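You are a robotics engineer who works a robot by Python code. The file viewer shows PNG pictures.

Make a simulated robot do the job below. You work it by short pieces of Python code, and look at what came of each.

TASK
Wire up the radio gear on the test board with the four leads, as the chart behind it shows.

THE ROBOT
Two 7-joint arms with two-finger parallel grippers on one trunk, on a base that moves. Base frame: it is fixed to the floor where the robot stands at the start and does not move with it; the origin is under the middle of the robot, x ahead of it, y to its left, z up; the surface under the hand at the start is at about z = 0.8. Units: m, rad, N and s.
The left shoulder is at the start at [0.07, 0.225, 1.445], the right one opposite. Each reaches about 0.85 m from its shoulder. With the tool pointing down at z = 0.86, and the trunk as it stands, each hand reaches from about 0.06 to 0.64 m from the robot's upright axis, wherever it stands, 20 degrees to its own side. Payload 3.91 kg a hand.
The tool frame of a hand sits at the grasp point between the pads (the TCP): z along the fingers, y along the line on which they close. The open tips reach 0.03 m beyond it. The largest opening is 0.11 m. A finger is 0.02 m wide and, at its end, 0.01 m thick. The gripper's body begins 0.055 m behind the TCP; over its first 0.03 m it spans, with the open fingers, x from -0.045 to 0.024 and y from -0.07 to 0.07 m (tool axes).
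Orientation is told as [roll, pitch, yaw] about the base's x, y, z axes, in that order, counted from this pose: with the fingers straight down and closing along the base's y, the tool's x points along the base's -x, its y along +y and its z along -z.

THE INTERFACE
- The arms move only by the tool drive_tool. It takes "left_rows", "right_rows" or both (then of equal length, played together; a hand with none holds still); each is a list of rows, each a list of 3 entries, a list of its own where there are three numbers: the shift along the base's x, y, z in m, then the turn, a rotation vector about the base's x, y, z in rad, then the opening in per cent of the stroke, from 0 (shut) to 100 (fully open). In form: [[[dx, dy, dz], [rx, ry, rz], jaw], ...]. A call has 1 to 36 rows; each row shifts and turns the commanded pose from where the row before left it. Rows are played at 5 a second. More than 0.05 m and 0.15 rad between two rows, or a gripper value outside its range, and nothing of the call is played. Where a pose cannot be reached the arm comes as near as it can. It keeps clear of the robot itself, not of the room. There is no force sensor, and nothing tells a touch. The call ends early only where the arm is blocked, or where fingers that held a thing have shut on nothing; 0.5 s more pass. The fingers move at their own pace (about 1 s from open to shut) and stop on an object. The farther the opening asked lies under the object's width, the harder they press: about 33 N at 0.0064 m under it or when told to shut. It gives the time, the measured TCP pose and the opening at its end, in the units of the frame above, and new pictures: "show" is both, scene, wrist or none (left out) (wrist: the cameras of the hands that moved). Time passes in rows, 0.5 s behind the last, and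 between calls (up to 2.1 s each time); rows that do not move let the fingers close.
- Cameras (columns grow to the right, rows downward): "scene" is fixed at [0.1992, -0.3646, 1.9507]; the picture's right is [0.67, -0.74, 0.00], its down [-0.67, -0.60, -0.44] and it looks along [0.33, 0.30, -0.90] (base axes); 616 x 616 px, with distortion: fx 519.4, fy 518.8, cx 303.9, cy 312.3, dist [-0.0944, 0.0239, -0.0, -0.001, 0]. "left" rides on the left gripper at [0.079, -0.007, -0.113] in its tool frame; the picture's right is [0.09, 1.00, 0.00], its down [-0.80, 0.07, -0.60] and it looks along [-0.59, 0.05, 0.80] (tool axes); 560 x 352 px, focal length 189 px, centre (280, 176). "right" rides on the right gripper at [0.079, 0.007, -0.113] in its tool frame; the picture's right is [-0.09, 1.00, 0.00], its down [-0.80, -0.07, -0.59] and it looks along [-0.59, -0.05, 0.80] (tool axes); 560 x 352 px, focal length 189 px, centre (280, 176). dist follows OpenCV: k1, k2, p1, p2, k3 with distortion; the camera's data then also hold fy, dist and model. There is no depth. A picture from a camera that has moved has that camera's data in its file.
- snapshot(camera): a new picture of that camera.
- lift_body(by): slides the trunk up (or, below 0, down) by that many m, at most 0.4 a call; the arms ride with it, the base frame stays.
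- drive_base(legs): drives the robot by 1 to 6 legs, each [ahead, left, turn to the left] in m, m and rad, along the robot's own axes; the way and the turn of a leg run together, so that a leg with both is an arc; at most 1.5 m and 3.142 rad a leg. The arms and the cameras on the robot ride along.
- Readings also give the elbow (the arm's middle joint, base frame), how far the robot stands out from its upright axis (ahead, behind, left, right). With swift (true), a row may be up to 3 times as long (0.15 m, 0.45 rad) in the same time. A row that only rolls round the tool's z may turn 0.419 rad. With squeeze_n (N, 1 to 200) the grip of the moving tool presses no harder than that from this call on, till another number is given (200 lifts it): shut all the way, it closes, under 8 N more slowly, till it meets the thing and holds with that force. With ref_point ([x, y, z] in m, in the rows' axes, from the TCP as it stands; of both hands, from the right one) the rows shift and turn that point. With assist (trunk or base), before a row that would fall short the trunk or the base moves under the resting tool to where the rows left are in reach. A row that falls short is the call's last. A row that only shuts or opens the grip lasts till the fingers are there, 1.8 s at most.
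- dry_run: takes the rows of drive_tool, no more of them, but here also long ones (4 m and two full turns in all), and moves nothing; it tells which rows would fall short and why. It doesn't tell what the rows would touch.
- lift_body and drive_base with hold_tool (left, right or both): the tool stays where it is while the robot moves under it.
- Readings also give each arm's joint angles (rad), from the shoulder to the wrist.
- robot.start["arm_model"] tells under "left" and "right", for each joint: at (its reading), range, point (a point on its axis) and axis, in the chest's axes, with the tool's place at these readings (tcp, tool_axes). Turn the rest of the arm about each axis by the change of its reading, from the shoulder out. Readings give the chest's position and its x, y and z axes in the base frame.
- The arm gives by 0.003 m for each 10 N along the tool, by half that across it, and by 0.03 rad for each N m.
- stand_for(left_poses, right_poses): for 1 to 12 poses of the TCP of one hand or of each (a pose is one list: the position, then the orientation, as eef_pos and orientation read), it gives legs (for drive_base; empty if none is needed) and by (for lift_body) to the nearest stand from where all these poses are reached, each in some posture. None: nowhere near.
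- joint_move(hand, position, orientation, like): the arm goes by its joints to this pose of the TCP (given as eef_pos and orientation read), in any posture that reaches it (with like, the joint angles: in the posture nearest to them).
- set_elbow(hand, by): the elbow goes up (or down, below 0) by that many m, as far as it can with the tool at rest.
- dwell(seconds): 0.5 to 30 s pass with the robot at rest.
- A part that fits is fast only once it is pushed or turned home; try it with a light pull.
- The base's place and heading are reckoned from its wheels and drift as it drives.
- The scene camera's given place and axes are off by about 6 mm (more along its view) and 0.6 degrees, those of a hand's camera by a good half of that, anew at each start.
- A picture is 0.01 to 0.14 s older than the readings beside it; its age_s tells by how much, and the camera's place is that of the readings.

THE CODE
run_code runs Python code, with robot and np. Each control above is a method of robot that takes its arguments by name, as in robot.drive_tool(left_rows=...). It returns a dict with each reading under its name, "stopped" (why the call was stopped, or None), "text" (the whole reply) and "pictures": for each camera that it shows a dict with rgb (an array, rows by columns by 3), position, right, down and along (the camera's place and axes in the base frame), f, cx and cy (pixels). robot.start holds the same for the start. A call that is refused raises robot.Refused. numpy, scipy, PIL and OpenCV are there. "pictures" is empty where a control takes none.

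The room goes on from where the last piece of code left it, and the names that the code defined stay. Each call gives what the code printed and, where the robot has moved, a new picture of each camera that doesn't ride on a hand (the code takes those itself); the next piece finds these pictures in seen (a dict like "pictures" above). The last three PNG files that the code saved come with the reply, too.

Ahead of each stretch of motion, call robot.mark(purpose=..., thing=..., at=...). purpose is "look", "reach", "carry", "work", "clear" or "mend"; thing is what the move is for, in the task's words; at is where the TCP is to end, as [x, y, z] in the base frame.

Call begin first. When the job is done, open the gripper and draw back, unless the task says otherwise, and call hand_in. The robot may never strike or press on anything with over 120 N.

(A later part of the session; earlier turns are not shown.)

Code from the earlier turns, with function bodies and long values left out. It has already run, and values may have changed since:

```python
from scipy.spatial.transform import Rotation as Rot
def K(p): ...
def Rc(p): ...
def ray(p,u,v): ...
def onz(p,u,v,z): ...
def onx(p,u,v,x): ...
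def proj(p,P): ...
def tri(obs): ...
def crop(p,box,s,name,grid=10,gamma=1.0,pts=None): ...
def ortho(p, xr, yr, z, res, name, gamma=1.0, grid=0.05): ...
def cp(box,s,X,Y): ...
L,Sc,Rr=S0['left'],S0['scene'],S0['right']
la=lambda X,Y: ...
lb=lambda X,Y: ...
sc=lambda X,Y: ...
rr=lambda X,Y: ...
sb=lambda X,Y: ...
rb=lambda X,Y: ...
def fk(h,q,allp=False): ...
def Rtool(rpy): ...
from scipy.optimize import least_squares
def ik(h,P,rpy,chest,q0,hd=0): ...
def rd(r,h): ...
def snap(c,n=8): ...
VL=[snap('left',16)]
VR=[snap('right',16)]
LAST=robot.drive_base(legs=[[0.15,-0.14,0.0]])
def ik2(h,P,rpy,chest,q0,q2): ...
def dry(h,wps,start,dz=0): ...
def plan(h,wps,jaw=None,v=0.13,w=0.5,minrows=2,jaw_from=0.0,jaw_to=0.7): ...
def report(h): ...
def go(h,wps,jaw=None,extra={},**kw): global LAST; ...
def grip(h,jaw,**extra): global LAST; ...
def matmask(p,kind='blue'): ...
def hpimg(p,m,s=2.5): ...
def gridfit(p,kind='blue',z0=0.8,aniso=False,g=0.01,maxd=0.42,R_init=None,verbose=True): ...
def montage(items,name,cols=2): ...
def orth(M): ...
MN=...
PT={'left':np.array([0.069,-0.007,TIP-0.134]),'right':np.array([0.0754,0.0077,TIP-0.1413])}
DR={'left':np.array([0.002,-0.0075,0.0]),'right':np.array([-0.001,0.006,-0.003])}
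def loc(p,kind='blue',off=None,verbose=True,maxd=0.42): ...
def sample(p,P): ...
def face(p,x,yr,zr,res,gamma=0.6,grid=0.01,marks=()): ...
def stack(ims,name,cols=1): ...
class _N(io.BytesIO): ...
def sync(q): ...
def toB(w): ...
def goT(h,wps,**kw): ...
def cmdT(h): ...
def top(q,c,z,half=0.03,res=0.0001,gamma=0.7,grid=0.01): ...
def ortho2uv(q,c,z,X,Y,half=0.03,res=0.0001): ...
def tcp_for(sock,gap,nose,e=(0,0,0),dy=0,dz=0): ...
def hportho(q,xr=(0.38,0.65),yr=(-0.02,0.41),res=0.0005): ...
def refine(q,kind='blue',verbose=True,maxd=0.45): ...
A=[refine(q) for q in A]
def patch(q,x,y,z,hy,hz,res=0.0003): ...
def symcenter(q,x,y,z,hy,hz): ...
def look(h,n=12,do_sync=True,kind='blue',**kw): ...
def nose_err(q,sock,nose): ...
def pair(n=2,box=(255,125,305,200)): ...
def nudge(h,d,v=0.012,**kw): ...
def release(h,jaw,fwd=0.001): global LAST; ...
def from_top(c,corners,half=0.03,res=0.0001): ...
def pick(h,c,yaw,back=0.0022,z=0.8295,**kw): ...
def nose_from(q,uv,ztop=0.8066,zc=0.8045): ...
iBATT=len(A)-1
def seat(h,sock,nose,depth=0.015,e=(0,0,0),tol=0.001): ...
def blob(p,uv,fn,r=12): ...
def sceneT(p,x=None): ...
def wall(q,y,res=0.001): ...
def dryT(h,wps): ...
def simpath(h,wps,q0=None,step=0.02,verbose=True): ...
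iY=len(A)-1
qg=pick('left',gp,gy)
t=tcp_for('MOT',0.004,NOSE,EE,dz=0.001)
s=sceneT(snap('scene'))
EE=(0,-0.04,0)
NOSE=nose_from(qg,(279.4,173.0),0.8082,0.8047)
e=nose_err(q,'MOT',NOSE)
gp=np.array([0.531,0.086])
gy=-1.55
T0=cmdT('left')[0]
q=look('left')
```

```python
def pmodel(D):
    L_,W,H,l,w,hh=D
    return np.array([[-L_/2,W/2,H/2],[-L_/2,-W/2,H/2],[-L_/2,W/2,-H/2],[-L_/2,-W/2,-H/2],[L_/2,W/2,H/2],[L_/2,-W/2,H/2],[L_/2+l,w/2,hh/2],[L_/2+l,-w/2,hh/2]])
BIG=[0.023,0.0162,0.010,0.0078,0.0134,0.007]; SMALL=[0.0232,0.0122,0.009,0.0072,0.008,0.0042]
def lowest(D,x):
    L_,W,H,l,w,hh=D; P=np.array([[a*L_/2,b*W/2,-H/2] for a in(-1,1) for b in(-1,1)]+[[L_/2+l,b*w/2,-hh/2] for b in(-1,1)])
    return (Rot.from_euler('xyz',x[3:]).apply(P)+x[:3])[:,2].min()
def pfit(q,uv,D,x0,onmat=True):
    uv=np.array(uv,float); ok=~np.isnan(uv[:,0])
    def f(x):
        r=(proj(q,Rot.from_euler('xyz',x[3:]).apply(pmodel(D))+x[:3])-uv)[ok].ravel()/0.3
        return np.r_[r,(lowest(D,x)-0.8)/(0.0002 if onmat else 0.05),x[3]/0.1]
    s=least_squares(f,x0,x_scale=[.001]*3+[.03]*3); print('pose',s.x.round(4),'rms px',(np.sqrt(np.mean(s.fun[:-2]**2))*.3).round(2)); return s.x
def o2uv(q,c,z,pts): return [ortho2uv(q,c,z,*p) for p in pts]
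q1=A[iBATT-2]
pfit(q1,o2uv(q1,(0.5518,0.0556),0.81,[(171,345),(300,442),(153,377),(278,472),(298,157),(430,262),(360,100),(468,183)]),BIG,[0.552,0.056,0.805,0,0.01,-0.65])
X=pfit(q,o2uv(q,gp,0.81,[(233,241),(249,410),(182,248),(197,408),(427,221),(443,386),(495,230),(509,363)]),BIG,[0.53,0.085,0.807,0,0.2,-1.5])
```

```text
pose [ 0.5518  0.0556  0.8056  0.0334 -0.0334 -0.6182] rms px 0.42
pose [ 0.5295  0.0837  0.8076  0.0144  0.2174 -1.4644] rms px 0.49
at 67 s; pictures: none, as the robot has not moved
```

```python
def pick6(h,X,back=0.0022,up=0.0245):
    T=X[:3]+Rot.from_euler('xyz',X[3:]).apply([-back,-0.0005,up])
    goT(h,[[*T,*X[3:]]],v=0.04,w=0.35); grip(h,0); return look(h)
X=np.array([0.5295,0.0838,0.8077,0,0.235,-1.475])
qg=pick6('left',X)
stack([crop(A[iBATT-1],(255,125,305,200),10,_N(),gamma=0.5),crop(qg,(255,125,305,200),10,_N(),gamma=0.5)],'b.png',2)
```

```text
t 68.3 cmd [0.5344 0.0331 0.832 ] [ 0.     0.235 -1.563] read [0.5321 0.0351 0.8331] [ 0.     0.228 -1.567] w 0.0308 stopped None
   q [0.134, 0.36, -0.651, 1.332, -0.71, -1.292, -0.265] elbow [0.2763, 0.1782, 1.1667] chest [0.1584, -0.1403, 1.4444] {"left joints allow a turn about the tool's z of": [4.189, -3.84]}
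t 69.0 cmd [0.5344 0.0331 0.832 ] [ 0.     0.235 -1.563] read [0.5318 0.0354 0.8331] [ 0.003  0.224 -1.567] w 0.016 stopped None
   q [0.131, 0.367, -0.653, 1.339, -0.709, -1.283, -0.264] elbow [0.2773, 0.1815, 1.1657] chest [0.1582, -0.1402, 1.4444] {"left joints allow a turn about the tool's z of": [4.189, -3.84]}
fit 12.8>13.1 TCP(T) [0.5298 0.081  0.8324] [ 0.0029  0.2257 -1.4777] res [ 0.0026 -0.0013 -0.    ] rot [-0.001   0.002   0.0001]
at 69 s; pictures: scene, b.png
```

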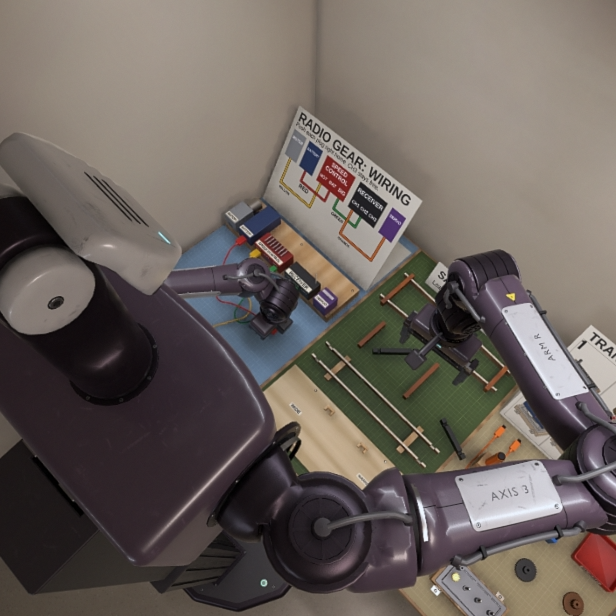

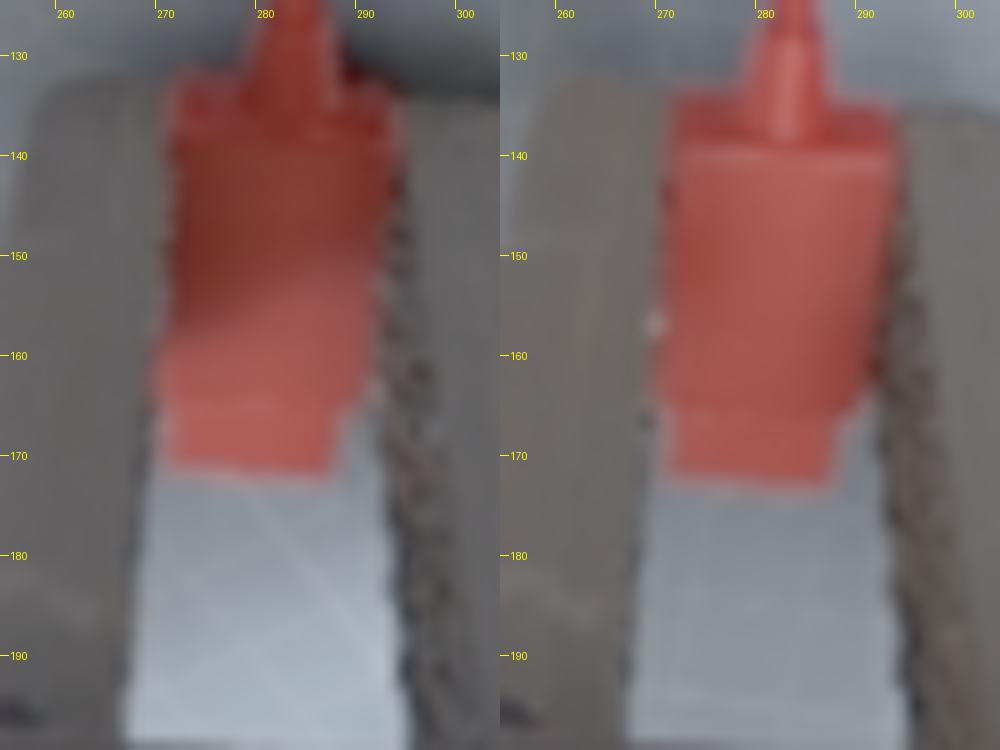

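```python
Pn=onz(qg,279.3,173.1,0.8068); NOSE=qg['Rt'].T@(Pn-qg['T'])+[0,0,0.0035]; print(NOSE)
t=tcp_for('BAT',0.012,NOSE,dz=0.0015)
robot.mark(purpose='carry',thing='red lead plug to speed control BAT',at=toB(t[:3]))
goT('left',[[0.538,0.10,0.872,0,0.12,-1.25],[0.572,0.178,0.895,0,0.02,-0.45],[0.596,0.214,0.884,0,0,-0.05],t],v=0.08,w=0.55)
q=look('left'); nose_err(q,'BAT',NOSE); pair(2)
crop(q,(0,0,560,260),2.5,'a.png',grid=20)
s=sceneT(snap('scene')); ortho(s,(0.33,0.70),(-0.03,0.43),0.806,0.0004,'c.png',gamma=0.8,grid=0.02)
```

```text
[-0.02238405  0.00080549  0.02464483]
t 72.7 cmd [0.6223 0.1611 0.8686] [-0.     0.    -0.088] read [0.6189 0.164  0.868 ] [ 0.001  0.005 -0.089] w 0.0159 stopped None
   q [0.117, 0.129, 0.168, 1.236, -0.494, -1.347, 0.211] elbow [0.2783, 0.1258, 1.1516] chest [0.1586, -0.1397, 1.4444] {"left joints allow a turn about the tool's z of": [5.236, -2.793]}
fit 11.5>11.6 TCP(T) [0.6055 0.2155 0.8675] [ 0.0001  0.0079 -0.0008] res [ 0.0025 -0.0025 -0.0003] rot [-0.0011  0.0027  0.0001]
nose - mouth (mm) [-12.3  -0.    0.2]
at 73 s; pictures: scene, b.png, a.png, c.png
```

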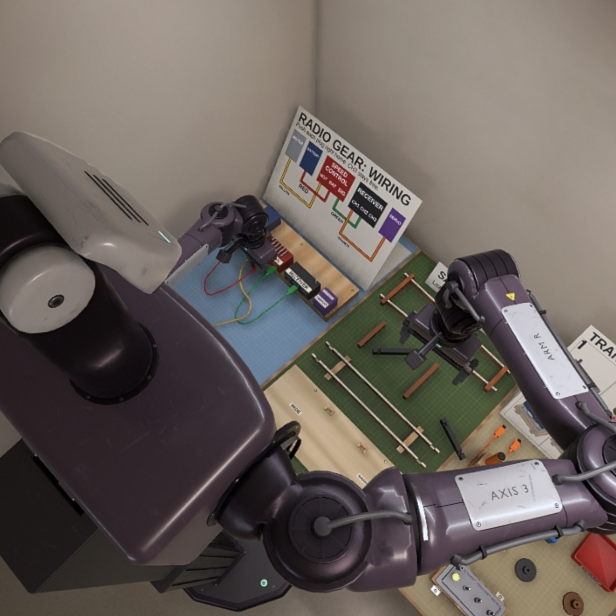

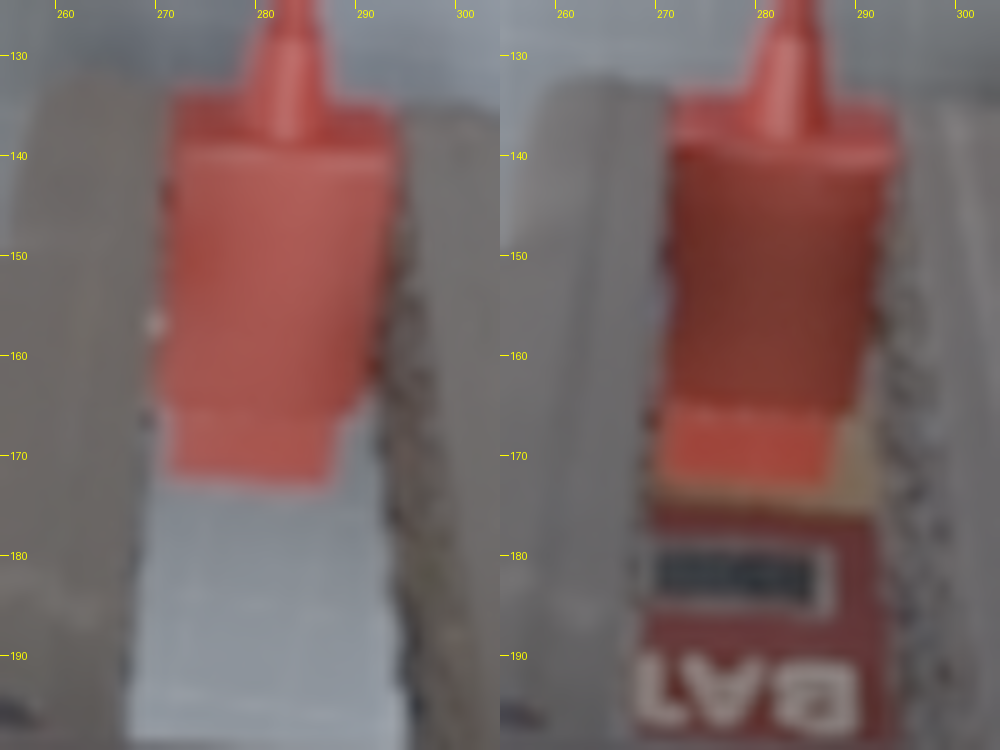

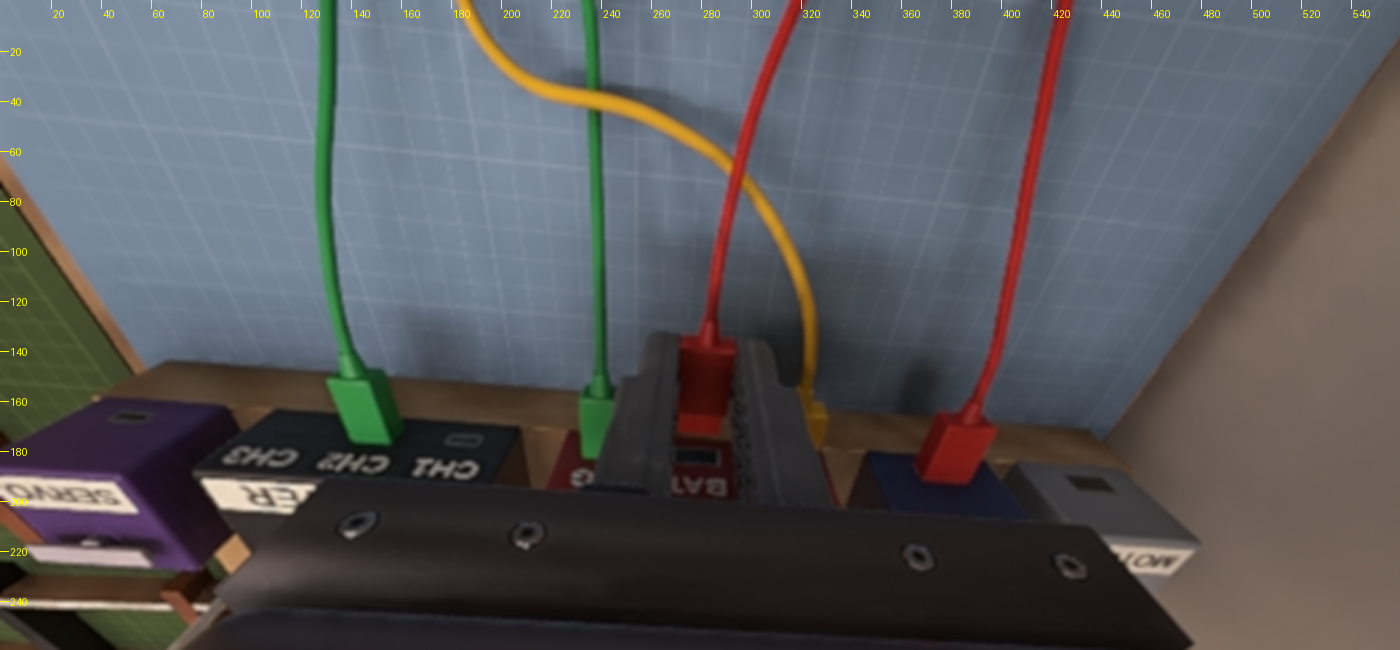

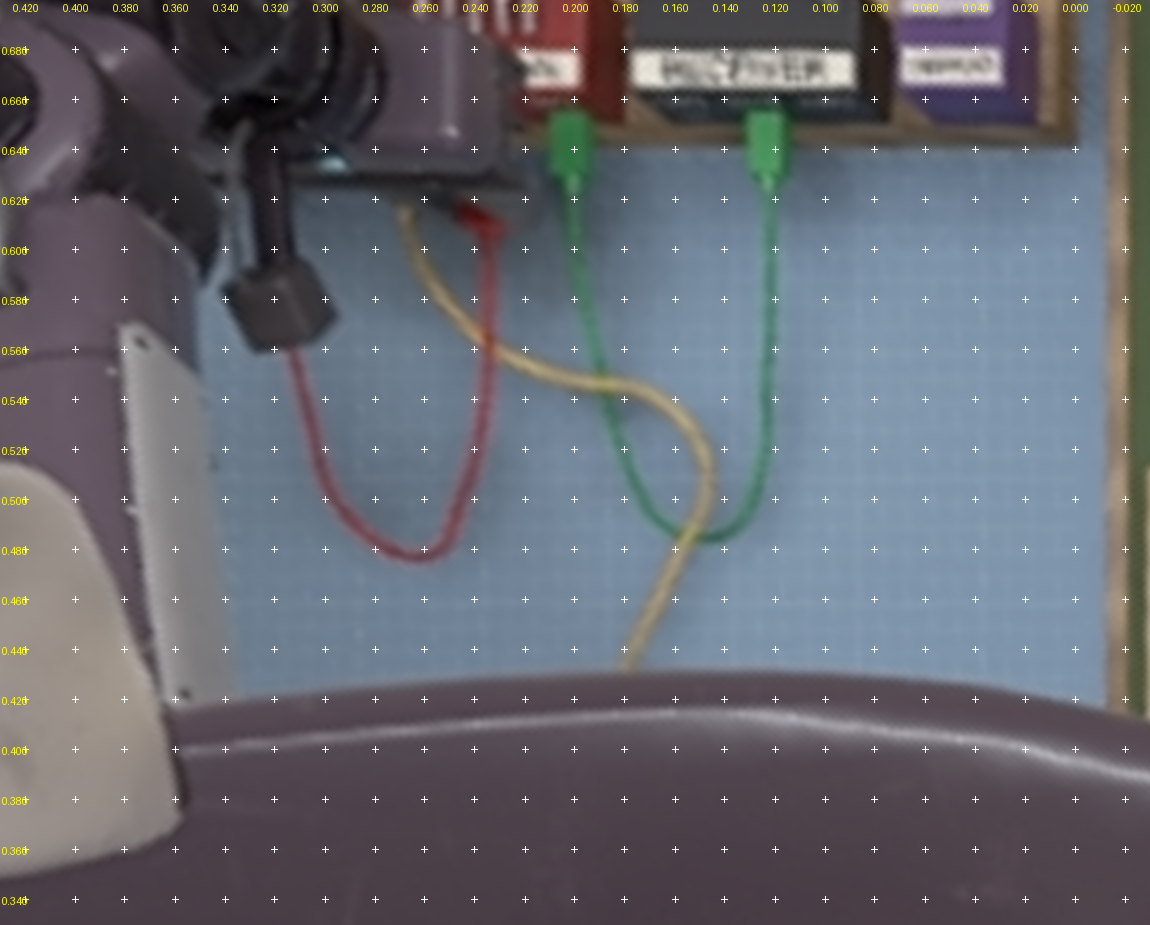

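```python
robot.mark(purpose='work',thing='red lead plug into speed control BAT',at=toB(tcp_for('BAT',-0.008,NOSE)[:3]))
e=seat('left','BAT',NOSE,0.015)
if e[0]>0.0073:
    goT('left',[tcp_for('BAT',-0.0066,NOSE)],v=0.02)
    q=look('left',do_sync=False); e=nose_err(q,'BAT',NOSE)
pair(3)
# the wall: skirting board as the hand camera saw it past the table's front edge
crop(A[iY],(335,180,395,215),22,'a.png',grid=5,gamma=0.7)
crop(Sc,(105,360,220,465),12,'c.png',grid=5,gamma=0.6)
```

```text
t 74.1 cmd [0.6334 0.1601 0.8671] [ 0.     0.    -0.088] read [0.6313 0.1612 0.8677] [ 0.002 -0.007 -0.09 ] w 0.0159 stopped None
   q [0.15, 0.134, 0.15, 1.197, -0.48, -1.33, 0.209] elbow [0.2855, 0.1283, 1.1526] chest [0.158, -0.14, 1.4445] {"left joints allow a turn about the tool's z of": [5.236, -2.793]}
fit 11.4>11.6 TCP(T) [0.617  0.2143 0.8677] [ 0.     -0.004  -0.0009] res [ 0.0026 -0.0021 -0.0004] rot [-0.0018  0.0032 -0.0005]
nose - mouth (mm) [-0.5 -1.3  0.6]
at 74 s; pictures: scene, b.png, a.png, c.png
```

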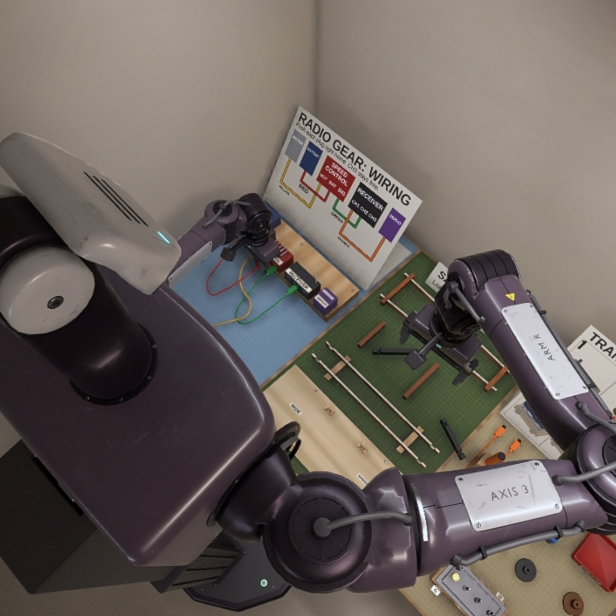

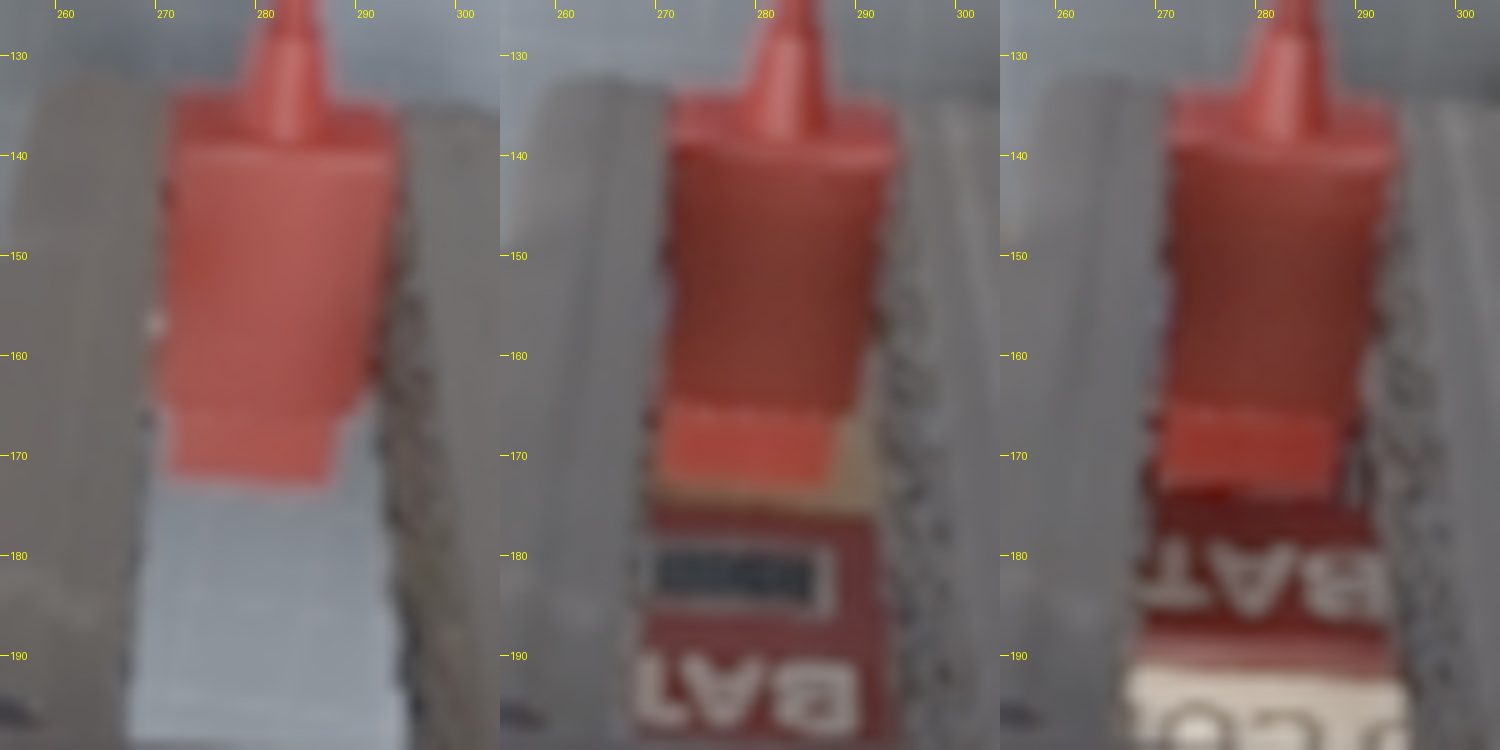

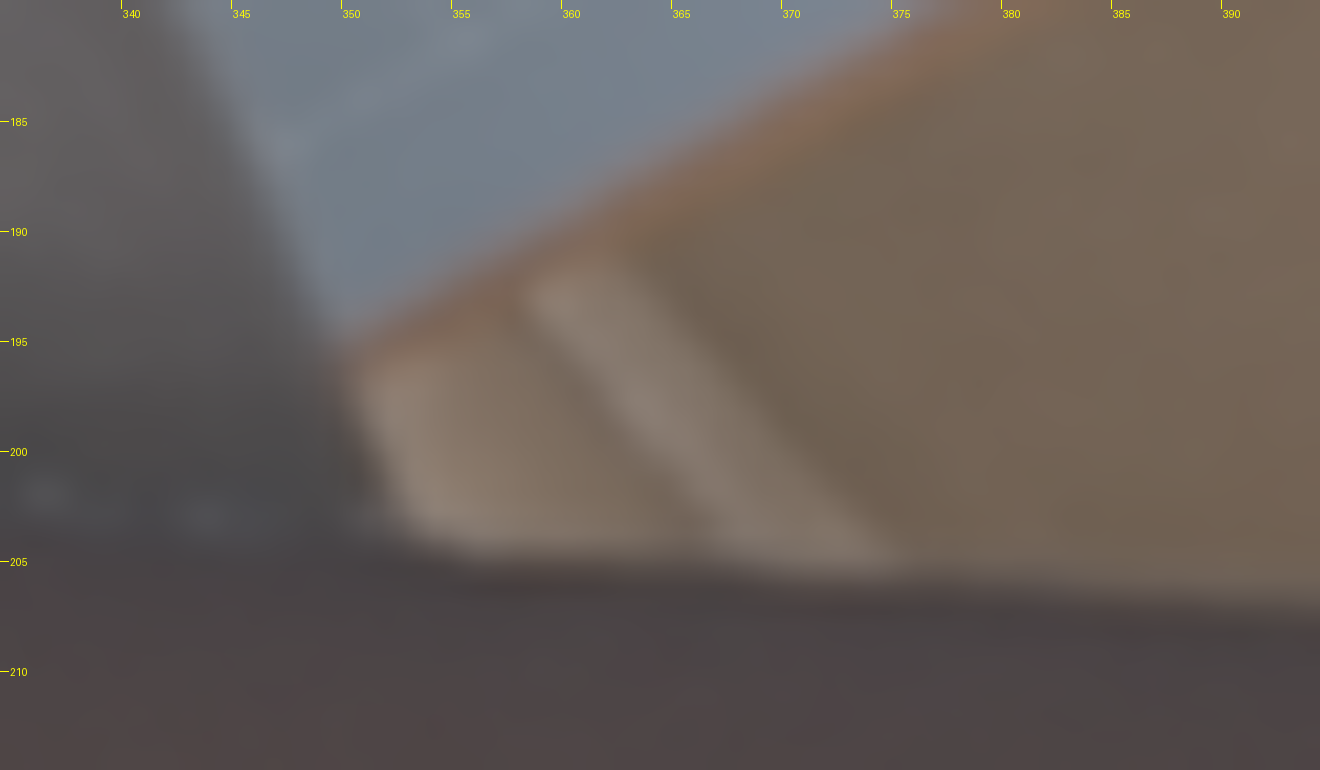

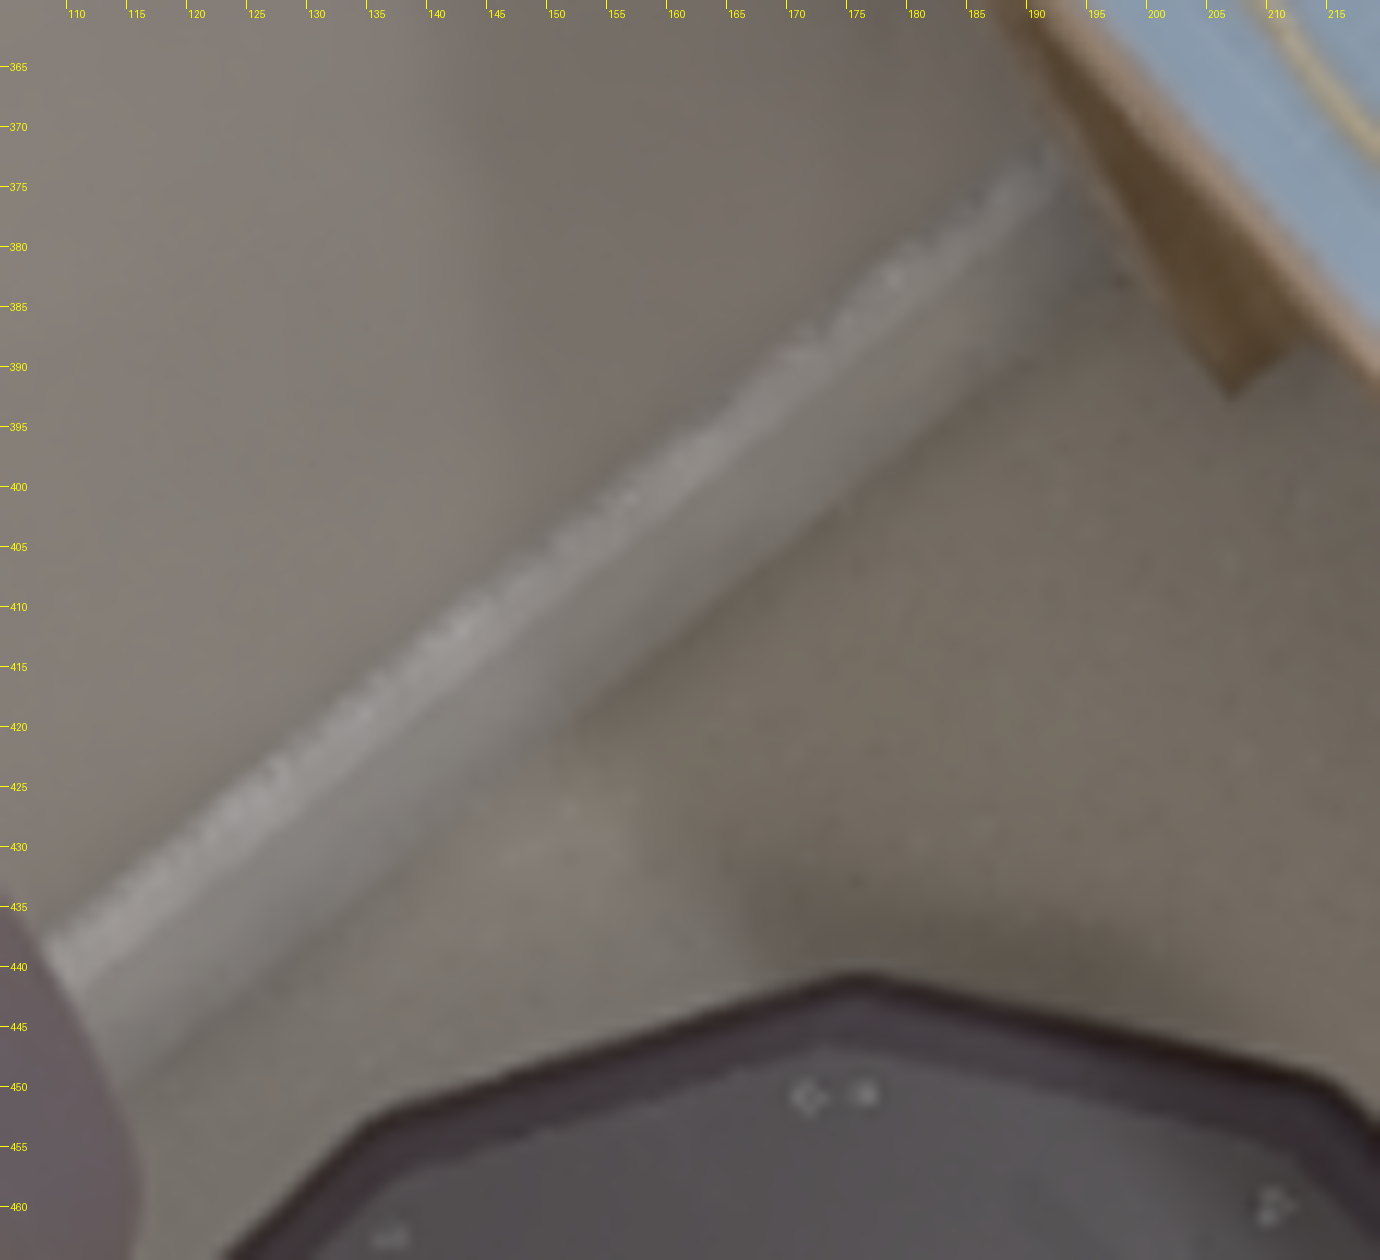

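```python
e=seat('left','BAT',NOSE,0.015)
if e[0]>0.0073:
    goT('left',[tcp_for('BAT',-0.0066,NOSE)],v=0.02)
    q=look('left',do_sync=False); e=nose_err(q,'BAT',NOSE)
pair(3)
ST=sceneT(Sc)
for z in (0.06,0.07,0.08):
    print(z,'hand',[onz(A[iY],*cp((335,180),22,*p),z).round(4) for p in [(522,305),(715,545)]],'scene',[onz(ST,*cp((105,360),12,*p),z).round(4) for p in [(50,935),(450,608),(880,262)]],'front top',[onz(ST,*cp((105,360),12,*p),z).round(4) for p in [(80,990),(470,660)]])
print('bottom',[onz(ST,*cp((105,360),12,*p),0).round(4) for p in [(130,1095),(700,610),(900,445)]],onz(A[iY],*cp((335,180),22,770,420),0))
```

```text
t 74.6 cmd [0.6334 0.1601 0.8671] [ 0.     0.    -0.088] read [0.6312 0.1612 0.8675] [ 0.001 -0.007 -0.091] w 0.0159 stopped None
   q [0.147, 0.134, 0.152, 1.201, -0.482, -1.326, 0.209] elbow [0.2861, 0.1276, 1.1541] chest [0.1583, -0.1401, 1.4445] {"left joints allow a turn about the tool's z of": [5.236, -2.793]}
fit 11.4>11.6 TCP(T) [0.617  0.2143 0.8676] [-0.0001 -0.0063 -0.001 ] res [ 0.0024 -0.0022  0.0004] rot [-0.0013  0.0017  0.0012]
nose - mouth (mm) [-0.5 -1.2  0.6]
0.06 hand [array([-0.4334,  0.42  ,  0.06  ]), array([-0.5627,  0.427 ,  0.06  ])] scene [array([-0.0109,  0.4353,  0.06  ]), array([0.1426, 0.4359, 0.06  ]), array([0.3123, 0.4352, 0.06  ])] front top [array([-0.0136,  0.4148,  0.06  ]), array([0.1376, 0.4179, 0.06  ])]
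0.07 hand [array([-0.4229,  0.4177,  0.07  ]), array([-0.5507,  0.4247,  0.07  ])] scene [array([-0.0096,  0.4311,  0.07  ]), array([0.1431, 0.4317, 0.07  ]), array([0.3119, 0.431 , 0.07  ])] front top [array([-0.0123,  0.4107,  0.07  ]), array([0.1381, 0.4138, 0.07  ])]
0.08 hand [array([-0.4124,  0.4155,  0.08  ]), array([-0.5388,  0.4224,  0.08  ])] scene [array([-0.0083,  0.4269,  0.08  ]), array([0.1436, 0.4275, 0.08  ]), array([0.3115, 0.4268, 0.08  ])] front top [array([-0.0109,  0.4066,  0.08  ]), array([0.1386, 0.4097, 0.08  ])]
bottom [array([-0.0285,  0.4009,  0.    ]), array([0.1998, 0.4053, 0.    ]), array([0.2815, 0.4055, 0.    ])] [-0.59454824  0.40078789  0.        ]
at 75 s; pictures: scene, b.png
```

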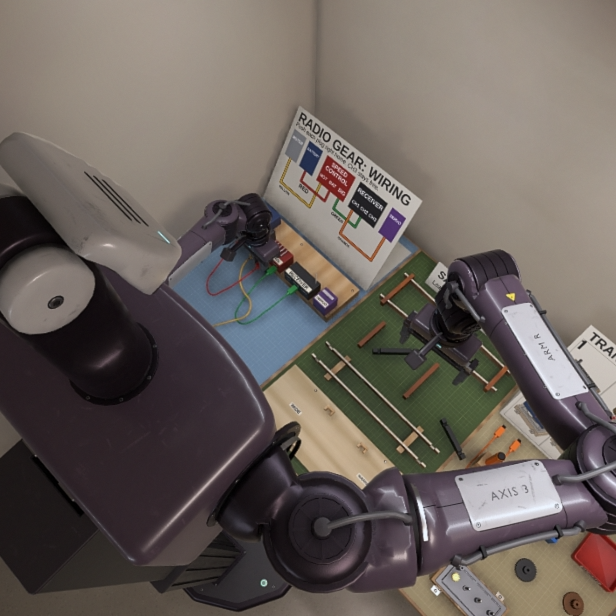

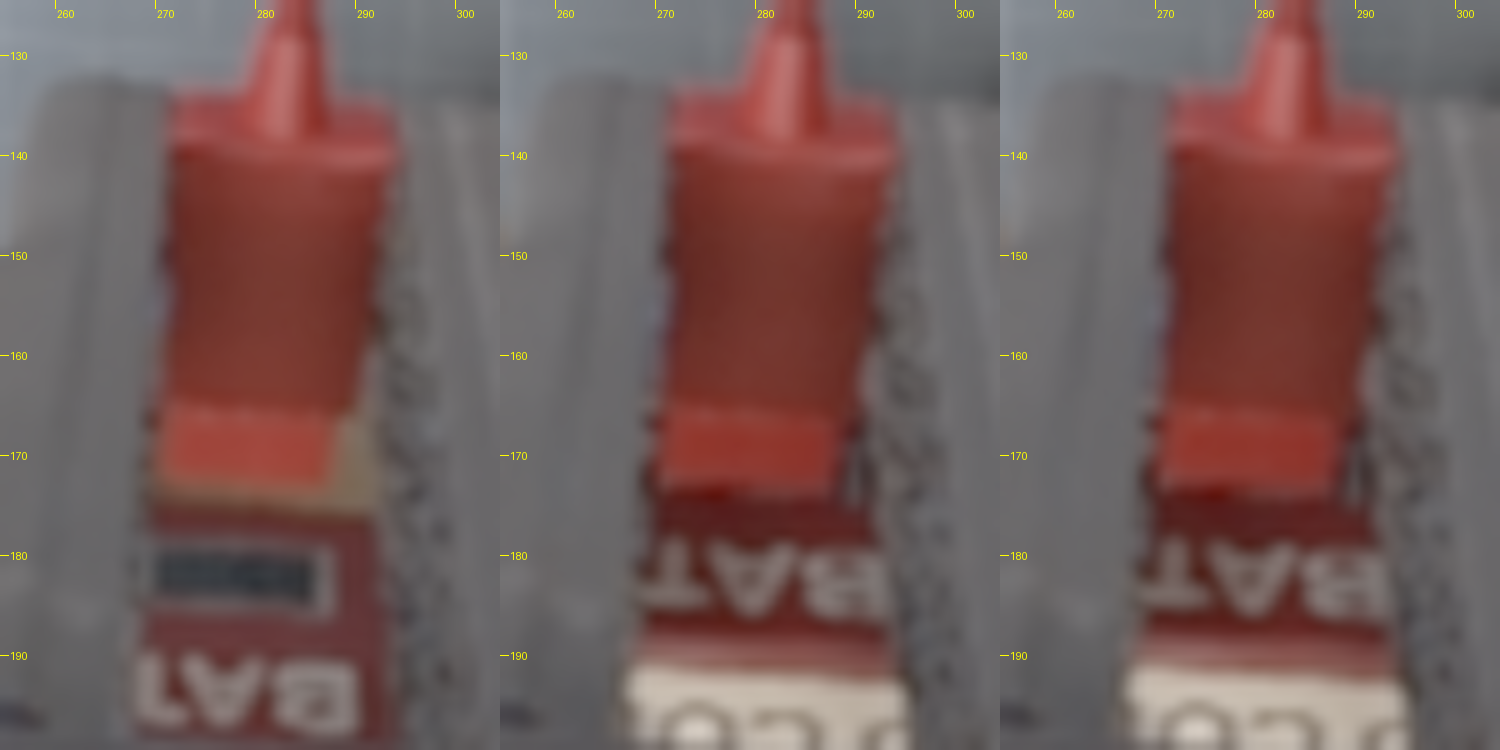

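```python
goT('left',[tcp_for('BAT',0.0016,NOSE,(0,-0.003,0),dy=-0.0007,dz=0.0003)],v=0.012)
q=look('left'); e=nose_err(q,'BAT',NOSE)
stack([crop(a,(235,115,335,200),7,_N(),gamma=0.5) for a in A[-2:]],'b.png',2)
```

```text
t 75.5 cmd [0.6325 0.1595 0.8674] [-0.    -0.003 -0.088] read [0.6303 0.1633 0.8676] [-0.004 -0.003 -0.082] w 0.0159 stopped None
   q [0.147, 0.131, 0.164, 1.197, -0.483, -1.332, 0.209] elbow [0.2844, 0.1272, 1.1515] chest [0.1588, -0.1397, 1.4444] {"left joints allow a turn about the tool's z of": [5.236, -2.793]}
fit 11.4>11.6 TCP(T) [0.6152 0.2156 0.8665] [-0.0065 -0.0015  0.0077] res [ 0.0021 -0.0021 -0.    ] rot [-0.0024  0.002   0.0003]
nose - mouth (mm) [-2.4  0.1 -0.6]
at 76 s; pictures: scene, b.png
```

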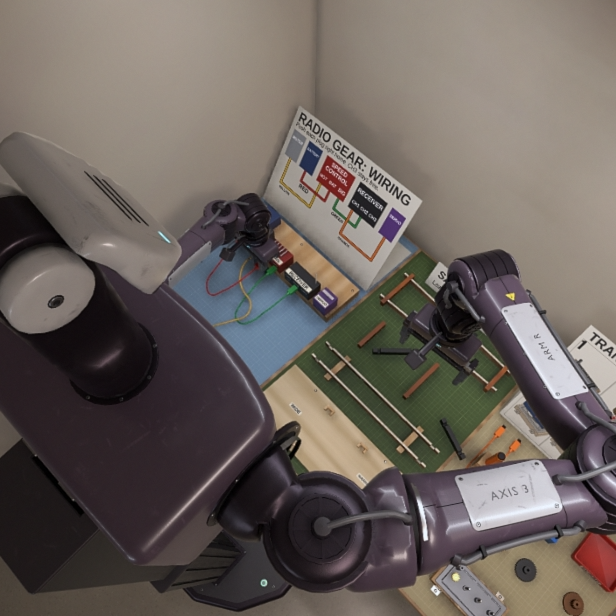

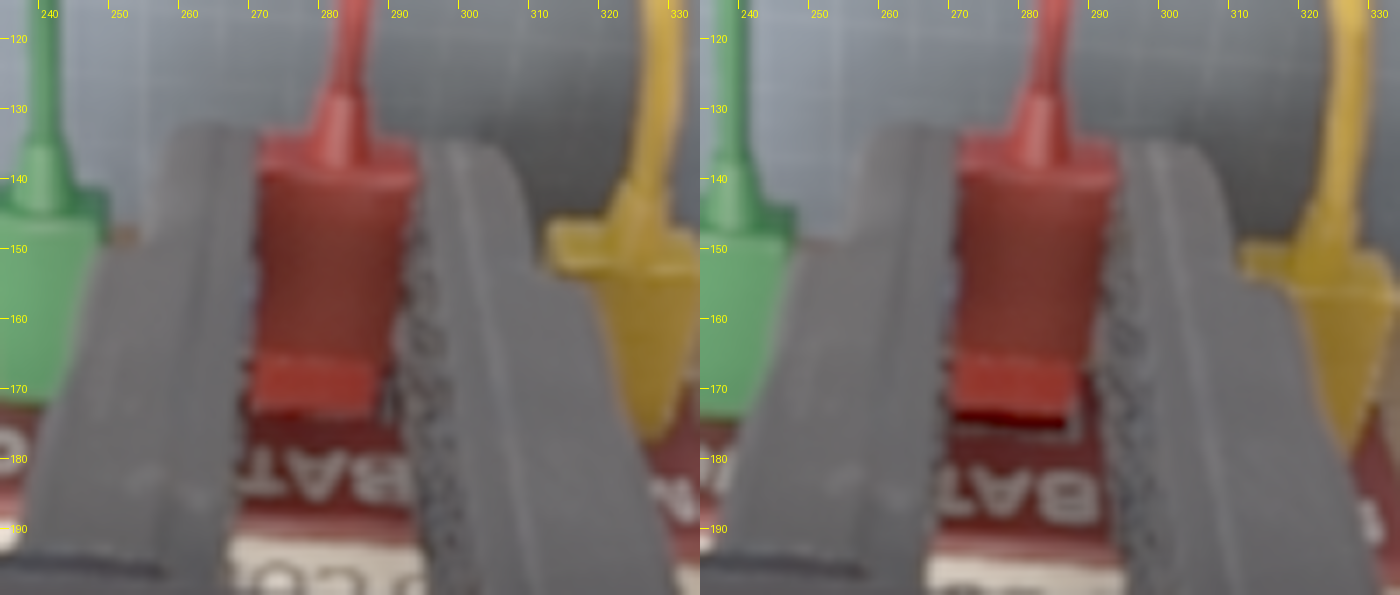

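```python
EE=(-0.003,0,0.004)
goT('left',[tcp_for('BAT',-0.0005,NOSE,EE,dy=0.0003,dz=-0.0003),tcp_for('BAT',-0.006,NOSE,EE,dy=0.0003,dz=-0.0003)],v=0.012)
q=look('left',do_sync=False); e=nose_err(q,'BAT',NOSE)
if e[0]>0.001:
    goT('left',[tcp_for('BAT',-0.015,NOSE,EE,dy=0.0003,dz=-0.0003)],v=0.012)
    q=look('left',do_sync=False); e=nose_err(q,'BAT',NOSE)
if e[0]>0.0073:
    goT('left',[tcp_for('BAT',-0.0066,NOSE,EE,dy=0.0003,dz=-0.0003)],v=0.02)
    q=look('left',do_sync=False); e=nose_err(q,'BAT',NOSE)
pair(3)
```

```text
t 77.0 cmd [0.6402 0.1598 0.8668] [-0.003 -0.    -0.084] read [0.6359 0.1621 0.8693] [ 0.002  0.01  -0.082] w 0.0159 stopped None
   q [0.18, 0.136, 0.148, 1.159, -0.473, -1.342, 0.209] elbow [0.2957, 0.1278, 1.1555] chest [0.1572, -0.1404, 1.4442] {"left joints allow a turn about the tool's z of": [5.236, -2.793]}
fit 11.4>11.6 TCP(T) [0.6209 0.2156 0.8679] [-0.0003  0.0131  0.0065] res [ 0.0024 -0.0022 -0.0008] rot [-0.0024  0.0031  0.0004]
nose - mouth (mm) [2.9 0.2 0.4]
t 78.1 cmd [0.6492 0.159  0.8668] [-0.003 -0.    -0.084] read [0.6406 0.1613 0.8683] [-0.001  0.017 -0.088] w 0.0159 stopped None
   q [0.209, 0.14, 0.14, 1.121, -0.468, -1.34, 0.202] elbow [0.3064, 0.1314, 1.159] chest [0.155, -0.1397, 1.4451] {"left joints allow a turn about the tool's z of": [5.236, -2.967]}
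fit 11.8>11.9 TCP(T) [0.6259 0.2157 0.8679] [-0.0018  0.0179  0.0018] res [ 0.0014 -0.0017 -0.0006] rot [-0.0014  0.0016  0.0012]
nose - mouth (mm) [7.8 0.2 0.3]
t 79.0 cmd [0.6408 0.1598 0.8668] [-0.003 -0.    -0.084] read [0.6402 0.1614 0.8681] [-0.001  0.004 -0.087] w 0.0159 stopped None
   q [0.188, 0.138, 0.145, 1.148, -0.471, -1.333, 0.204] elbow [0.2995, 0.1307, 1.1561] chest [0.1566, -0.1403, 1.4431] {"left joints allow a turn about the tool's z of": [5.236, -2.793]}
fit 11.8>11.9 TCP(T) [0.6256 0.2157 0.8677] [-0.0018  0.0084  0.0022] res [ 0.0018 -0.0021  0.0005] rot [-0.0006  0.0042  0.0005]
nose - mouth (mm) [7.8 0.2 0.4]
at 79 s; pictures: scene, b.png
```

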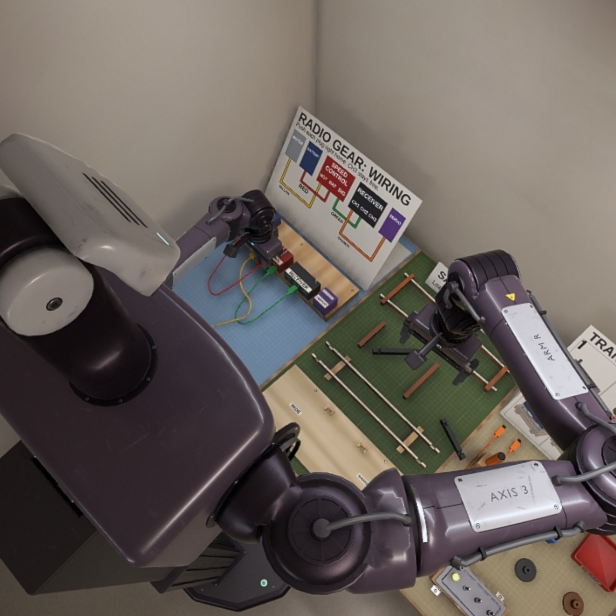

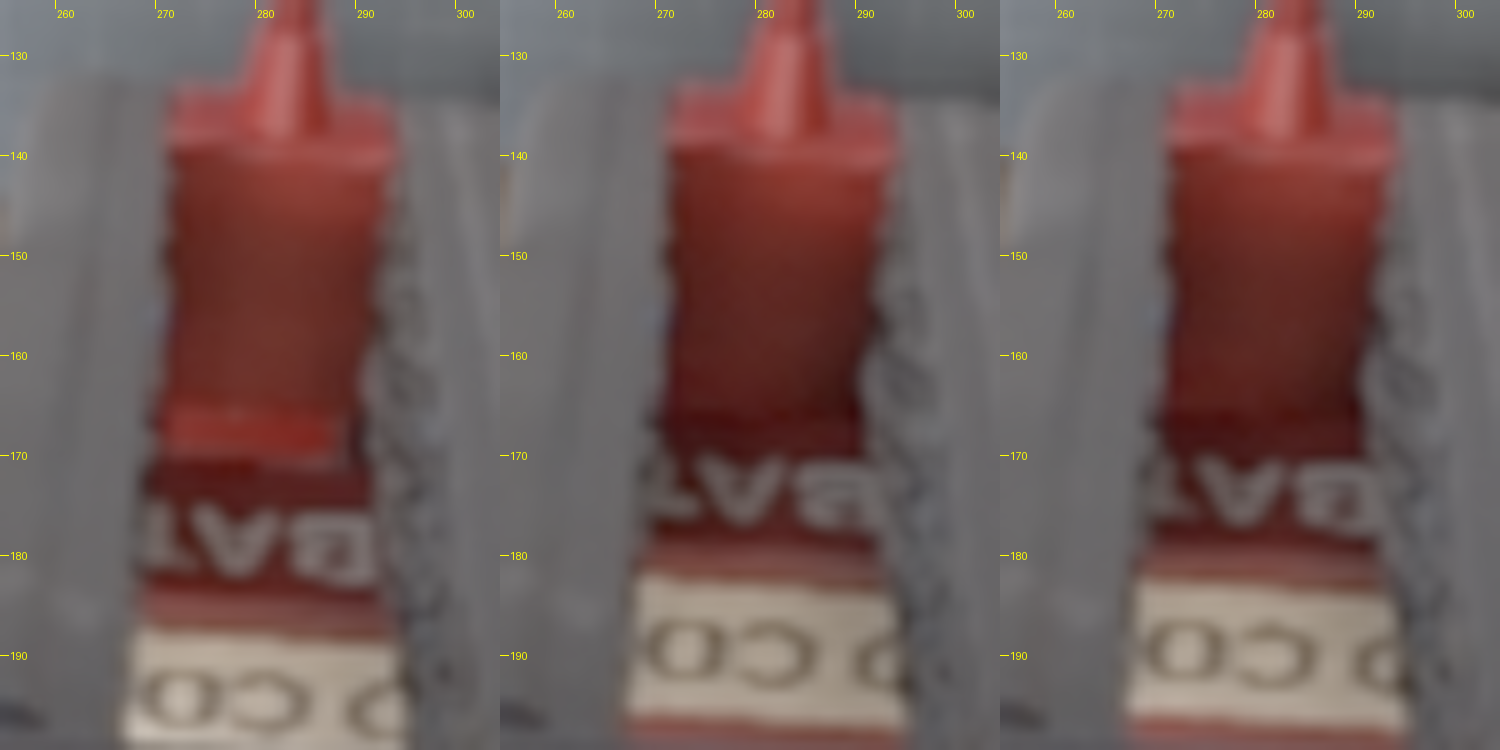

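```python
def toolcam(p):
    h=p['cam']; E=Rot.from_rotvec(DR[h]).as_matrix(); q=dict(p); q['position']=E@PT[h]; q['right'],q['down'],q['along']=(E@MN[h]).T; return q
tl,tr=toolcam(VL[3]),toolcam(VR[3]); f=lambda X,Y:(X/2.5-.5,Y/2.5-.5)
for n,a,b in [('rail+y',(1193,643),(1110,568)),('rail-y',(217,592),(277,603)),('railfront+y',(1090,526),(1028,476)),('railfront-y',(330,477),(355,512)),('screw+',(1070,566),(988,510)),('screw-',(358,523),(374,547))]:
    print(n,tri([(tl,*f(*a)),(tr,*f(*b))]))
for X,Y in [(1270,810),(1240,740),(1130,590),(115,860),(290,635)]: print([onx(tr,*f(X,Y),x).round(4) for x in (0.024,0.018)])
s=sceneT(snap('scene',16)); q=A[-1]
pts=[q['T']+q['Rt']@np.array([x,y,z]) for x in (0.024,-0.045) for y in (-0.055,0.055) for z in (-0.06,-0.11)]+[q['T']+q['Rt']@np.array([0,0,z]) for z in (-0.135,-0.19)]+[q['position']]
crop(s,(170,170,300,300),10,'a.png',gamma=0.6,pts=proj(s,pts))
print(LAST['stands out'],LAST['robot x, y, heading'])
crop(VR[3],(480,90,560,200),8,'b.png',gamma=0.6)
```

```text
rail+y (array([ 0.02417235,  0.05322874, -0.07628391]), [array([-0. ,  0.4]), array([-0. , -0.4])])
rail-y (array([ 0.03342432, -0.04312134, -0.08210359]), [array([ 0.4, -0.3]), array([-0.3,  0.2])])
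railfront+y (array([ 0.02412423,  0.0530959 , -0.05870133]), [array([-0.1,  0.8]), array([-0. , -0.8])])
railfront-y (array([ 0.03281948, -0.04346508, -0.06731761]), [array([ 0.1, -0.1]), array([-0.1,  0.1])])
screw+ (array([ 0.02780773,  0.04121823, -0.06911751]), [array([ 0., -0.]), array([-0.,  0.])])
screw- (array([ 0.03224812, -0.03755928, -0.07319842]), [array([-0.4,  0.6]), array([ 0.3, -0.5])])
[array([ 0.024 ,  0.0496, -0.1004]), array([ 0.018 ,  0.0546, -0.0988])]
[array([ 0.024 ,  0.0517, -0.0953]), array([ 0.018 ,  0.057 , -0.0931])]
[array([ 0.024 ,  0.0534, -0.0795]), array([ 0.018 ,  0.0588, -0.0754])]
[array([ 0.024 , -0.0495, -0.1016]), array([ 0.018 , -0.0562, -0.1002])]
[array([ 0.024 , -0.0491, -0.0798]), array([ 0.018 , -0.0558, -0.0758])]
[0.533, 0.265, 0.371, 0.485] [0.1533, -0.1396, 0.0]
at 79 s; pictures: a.png, b.png
```

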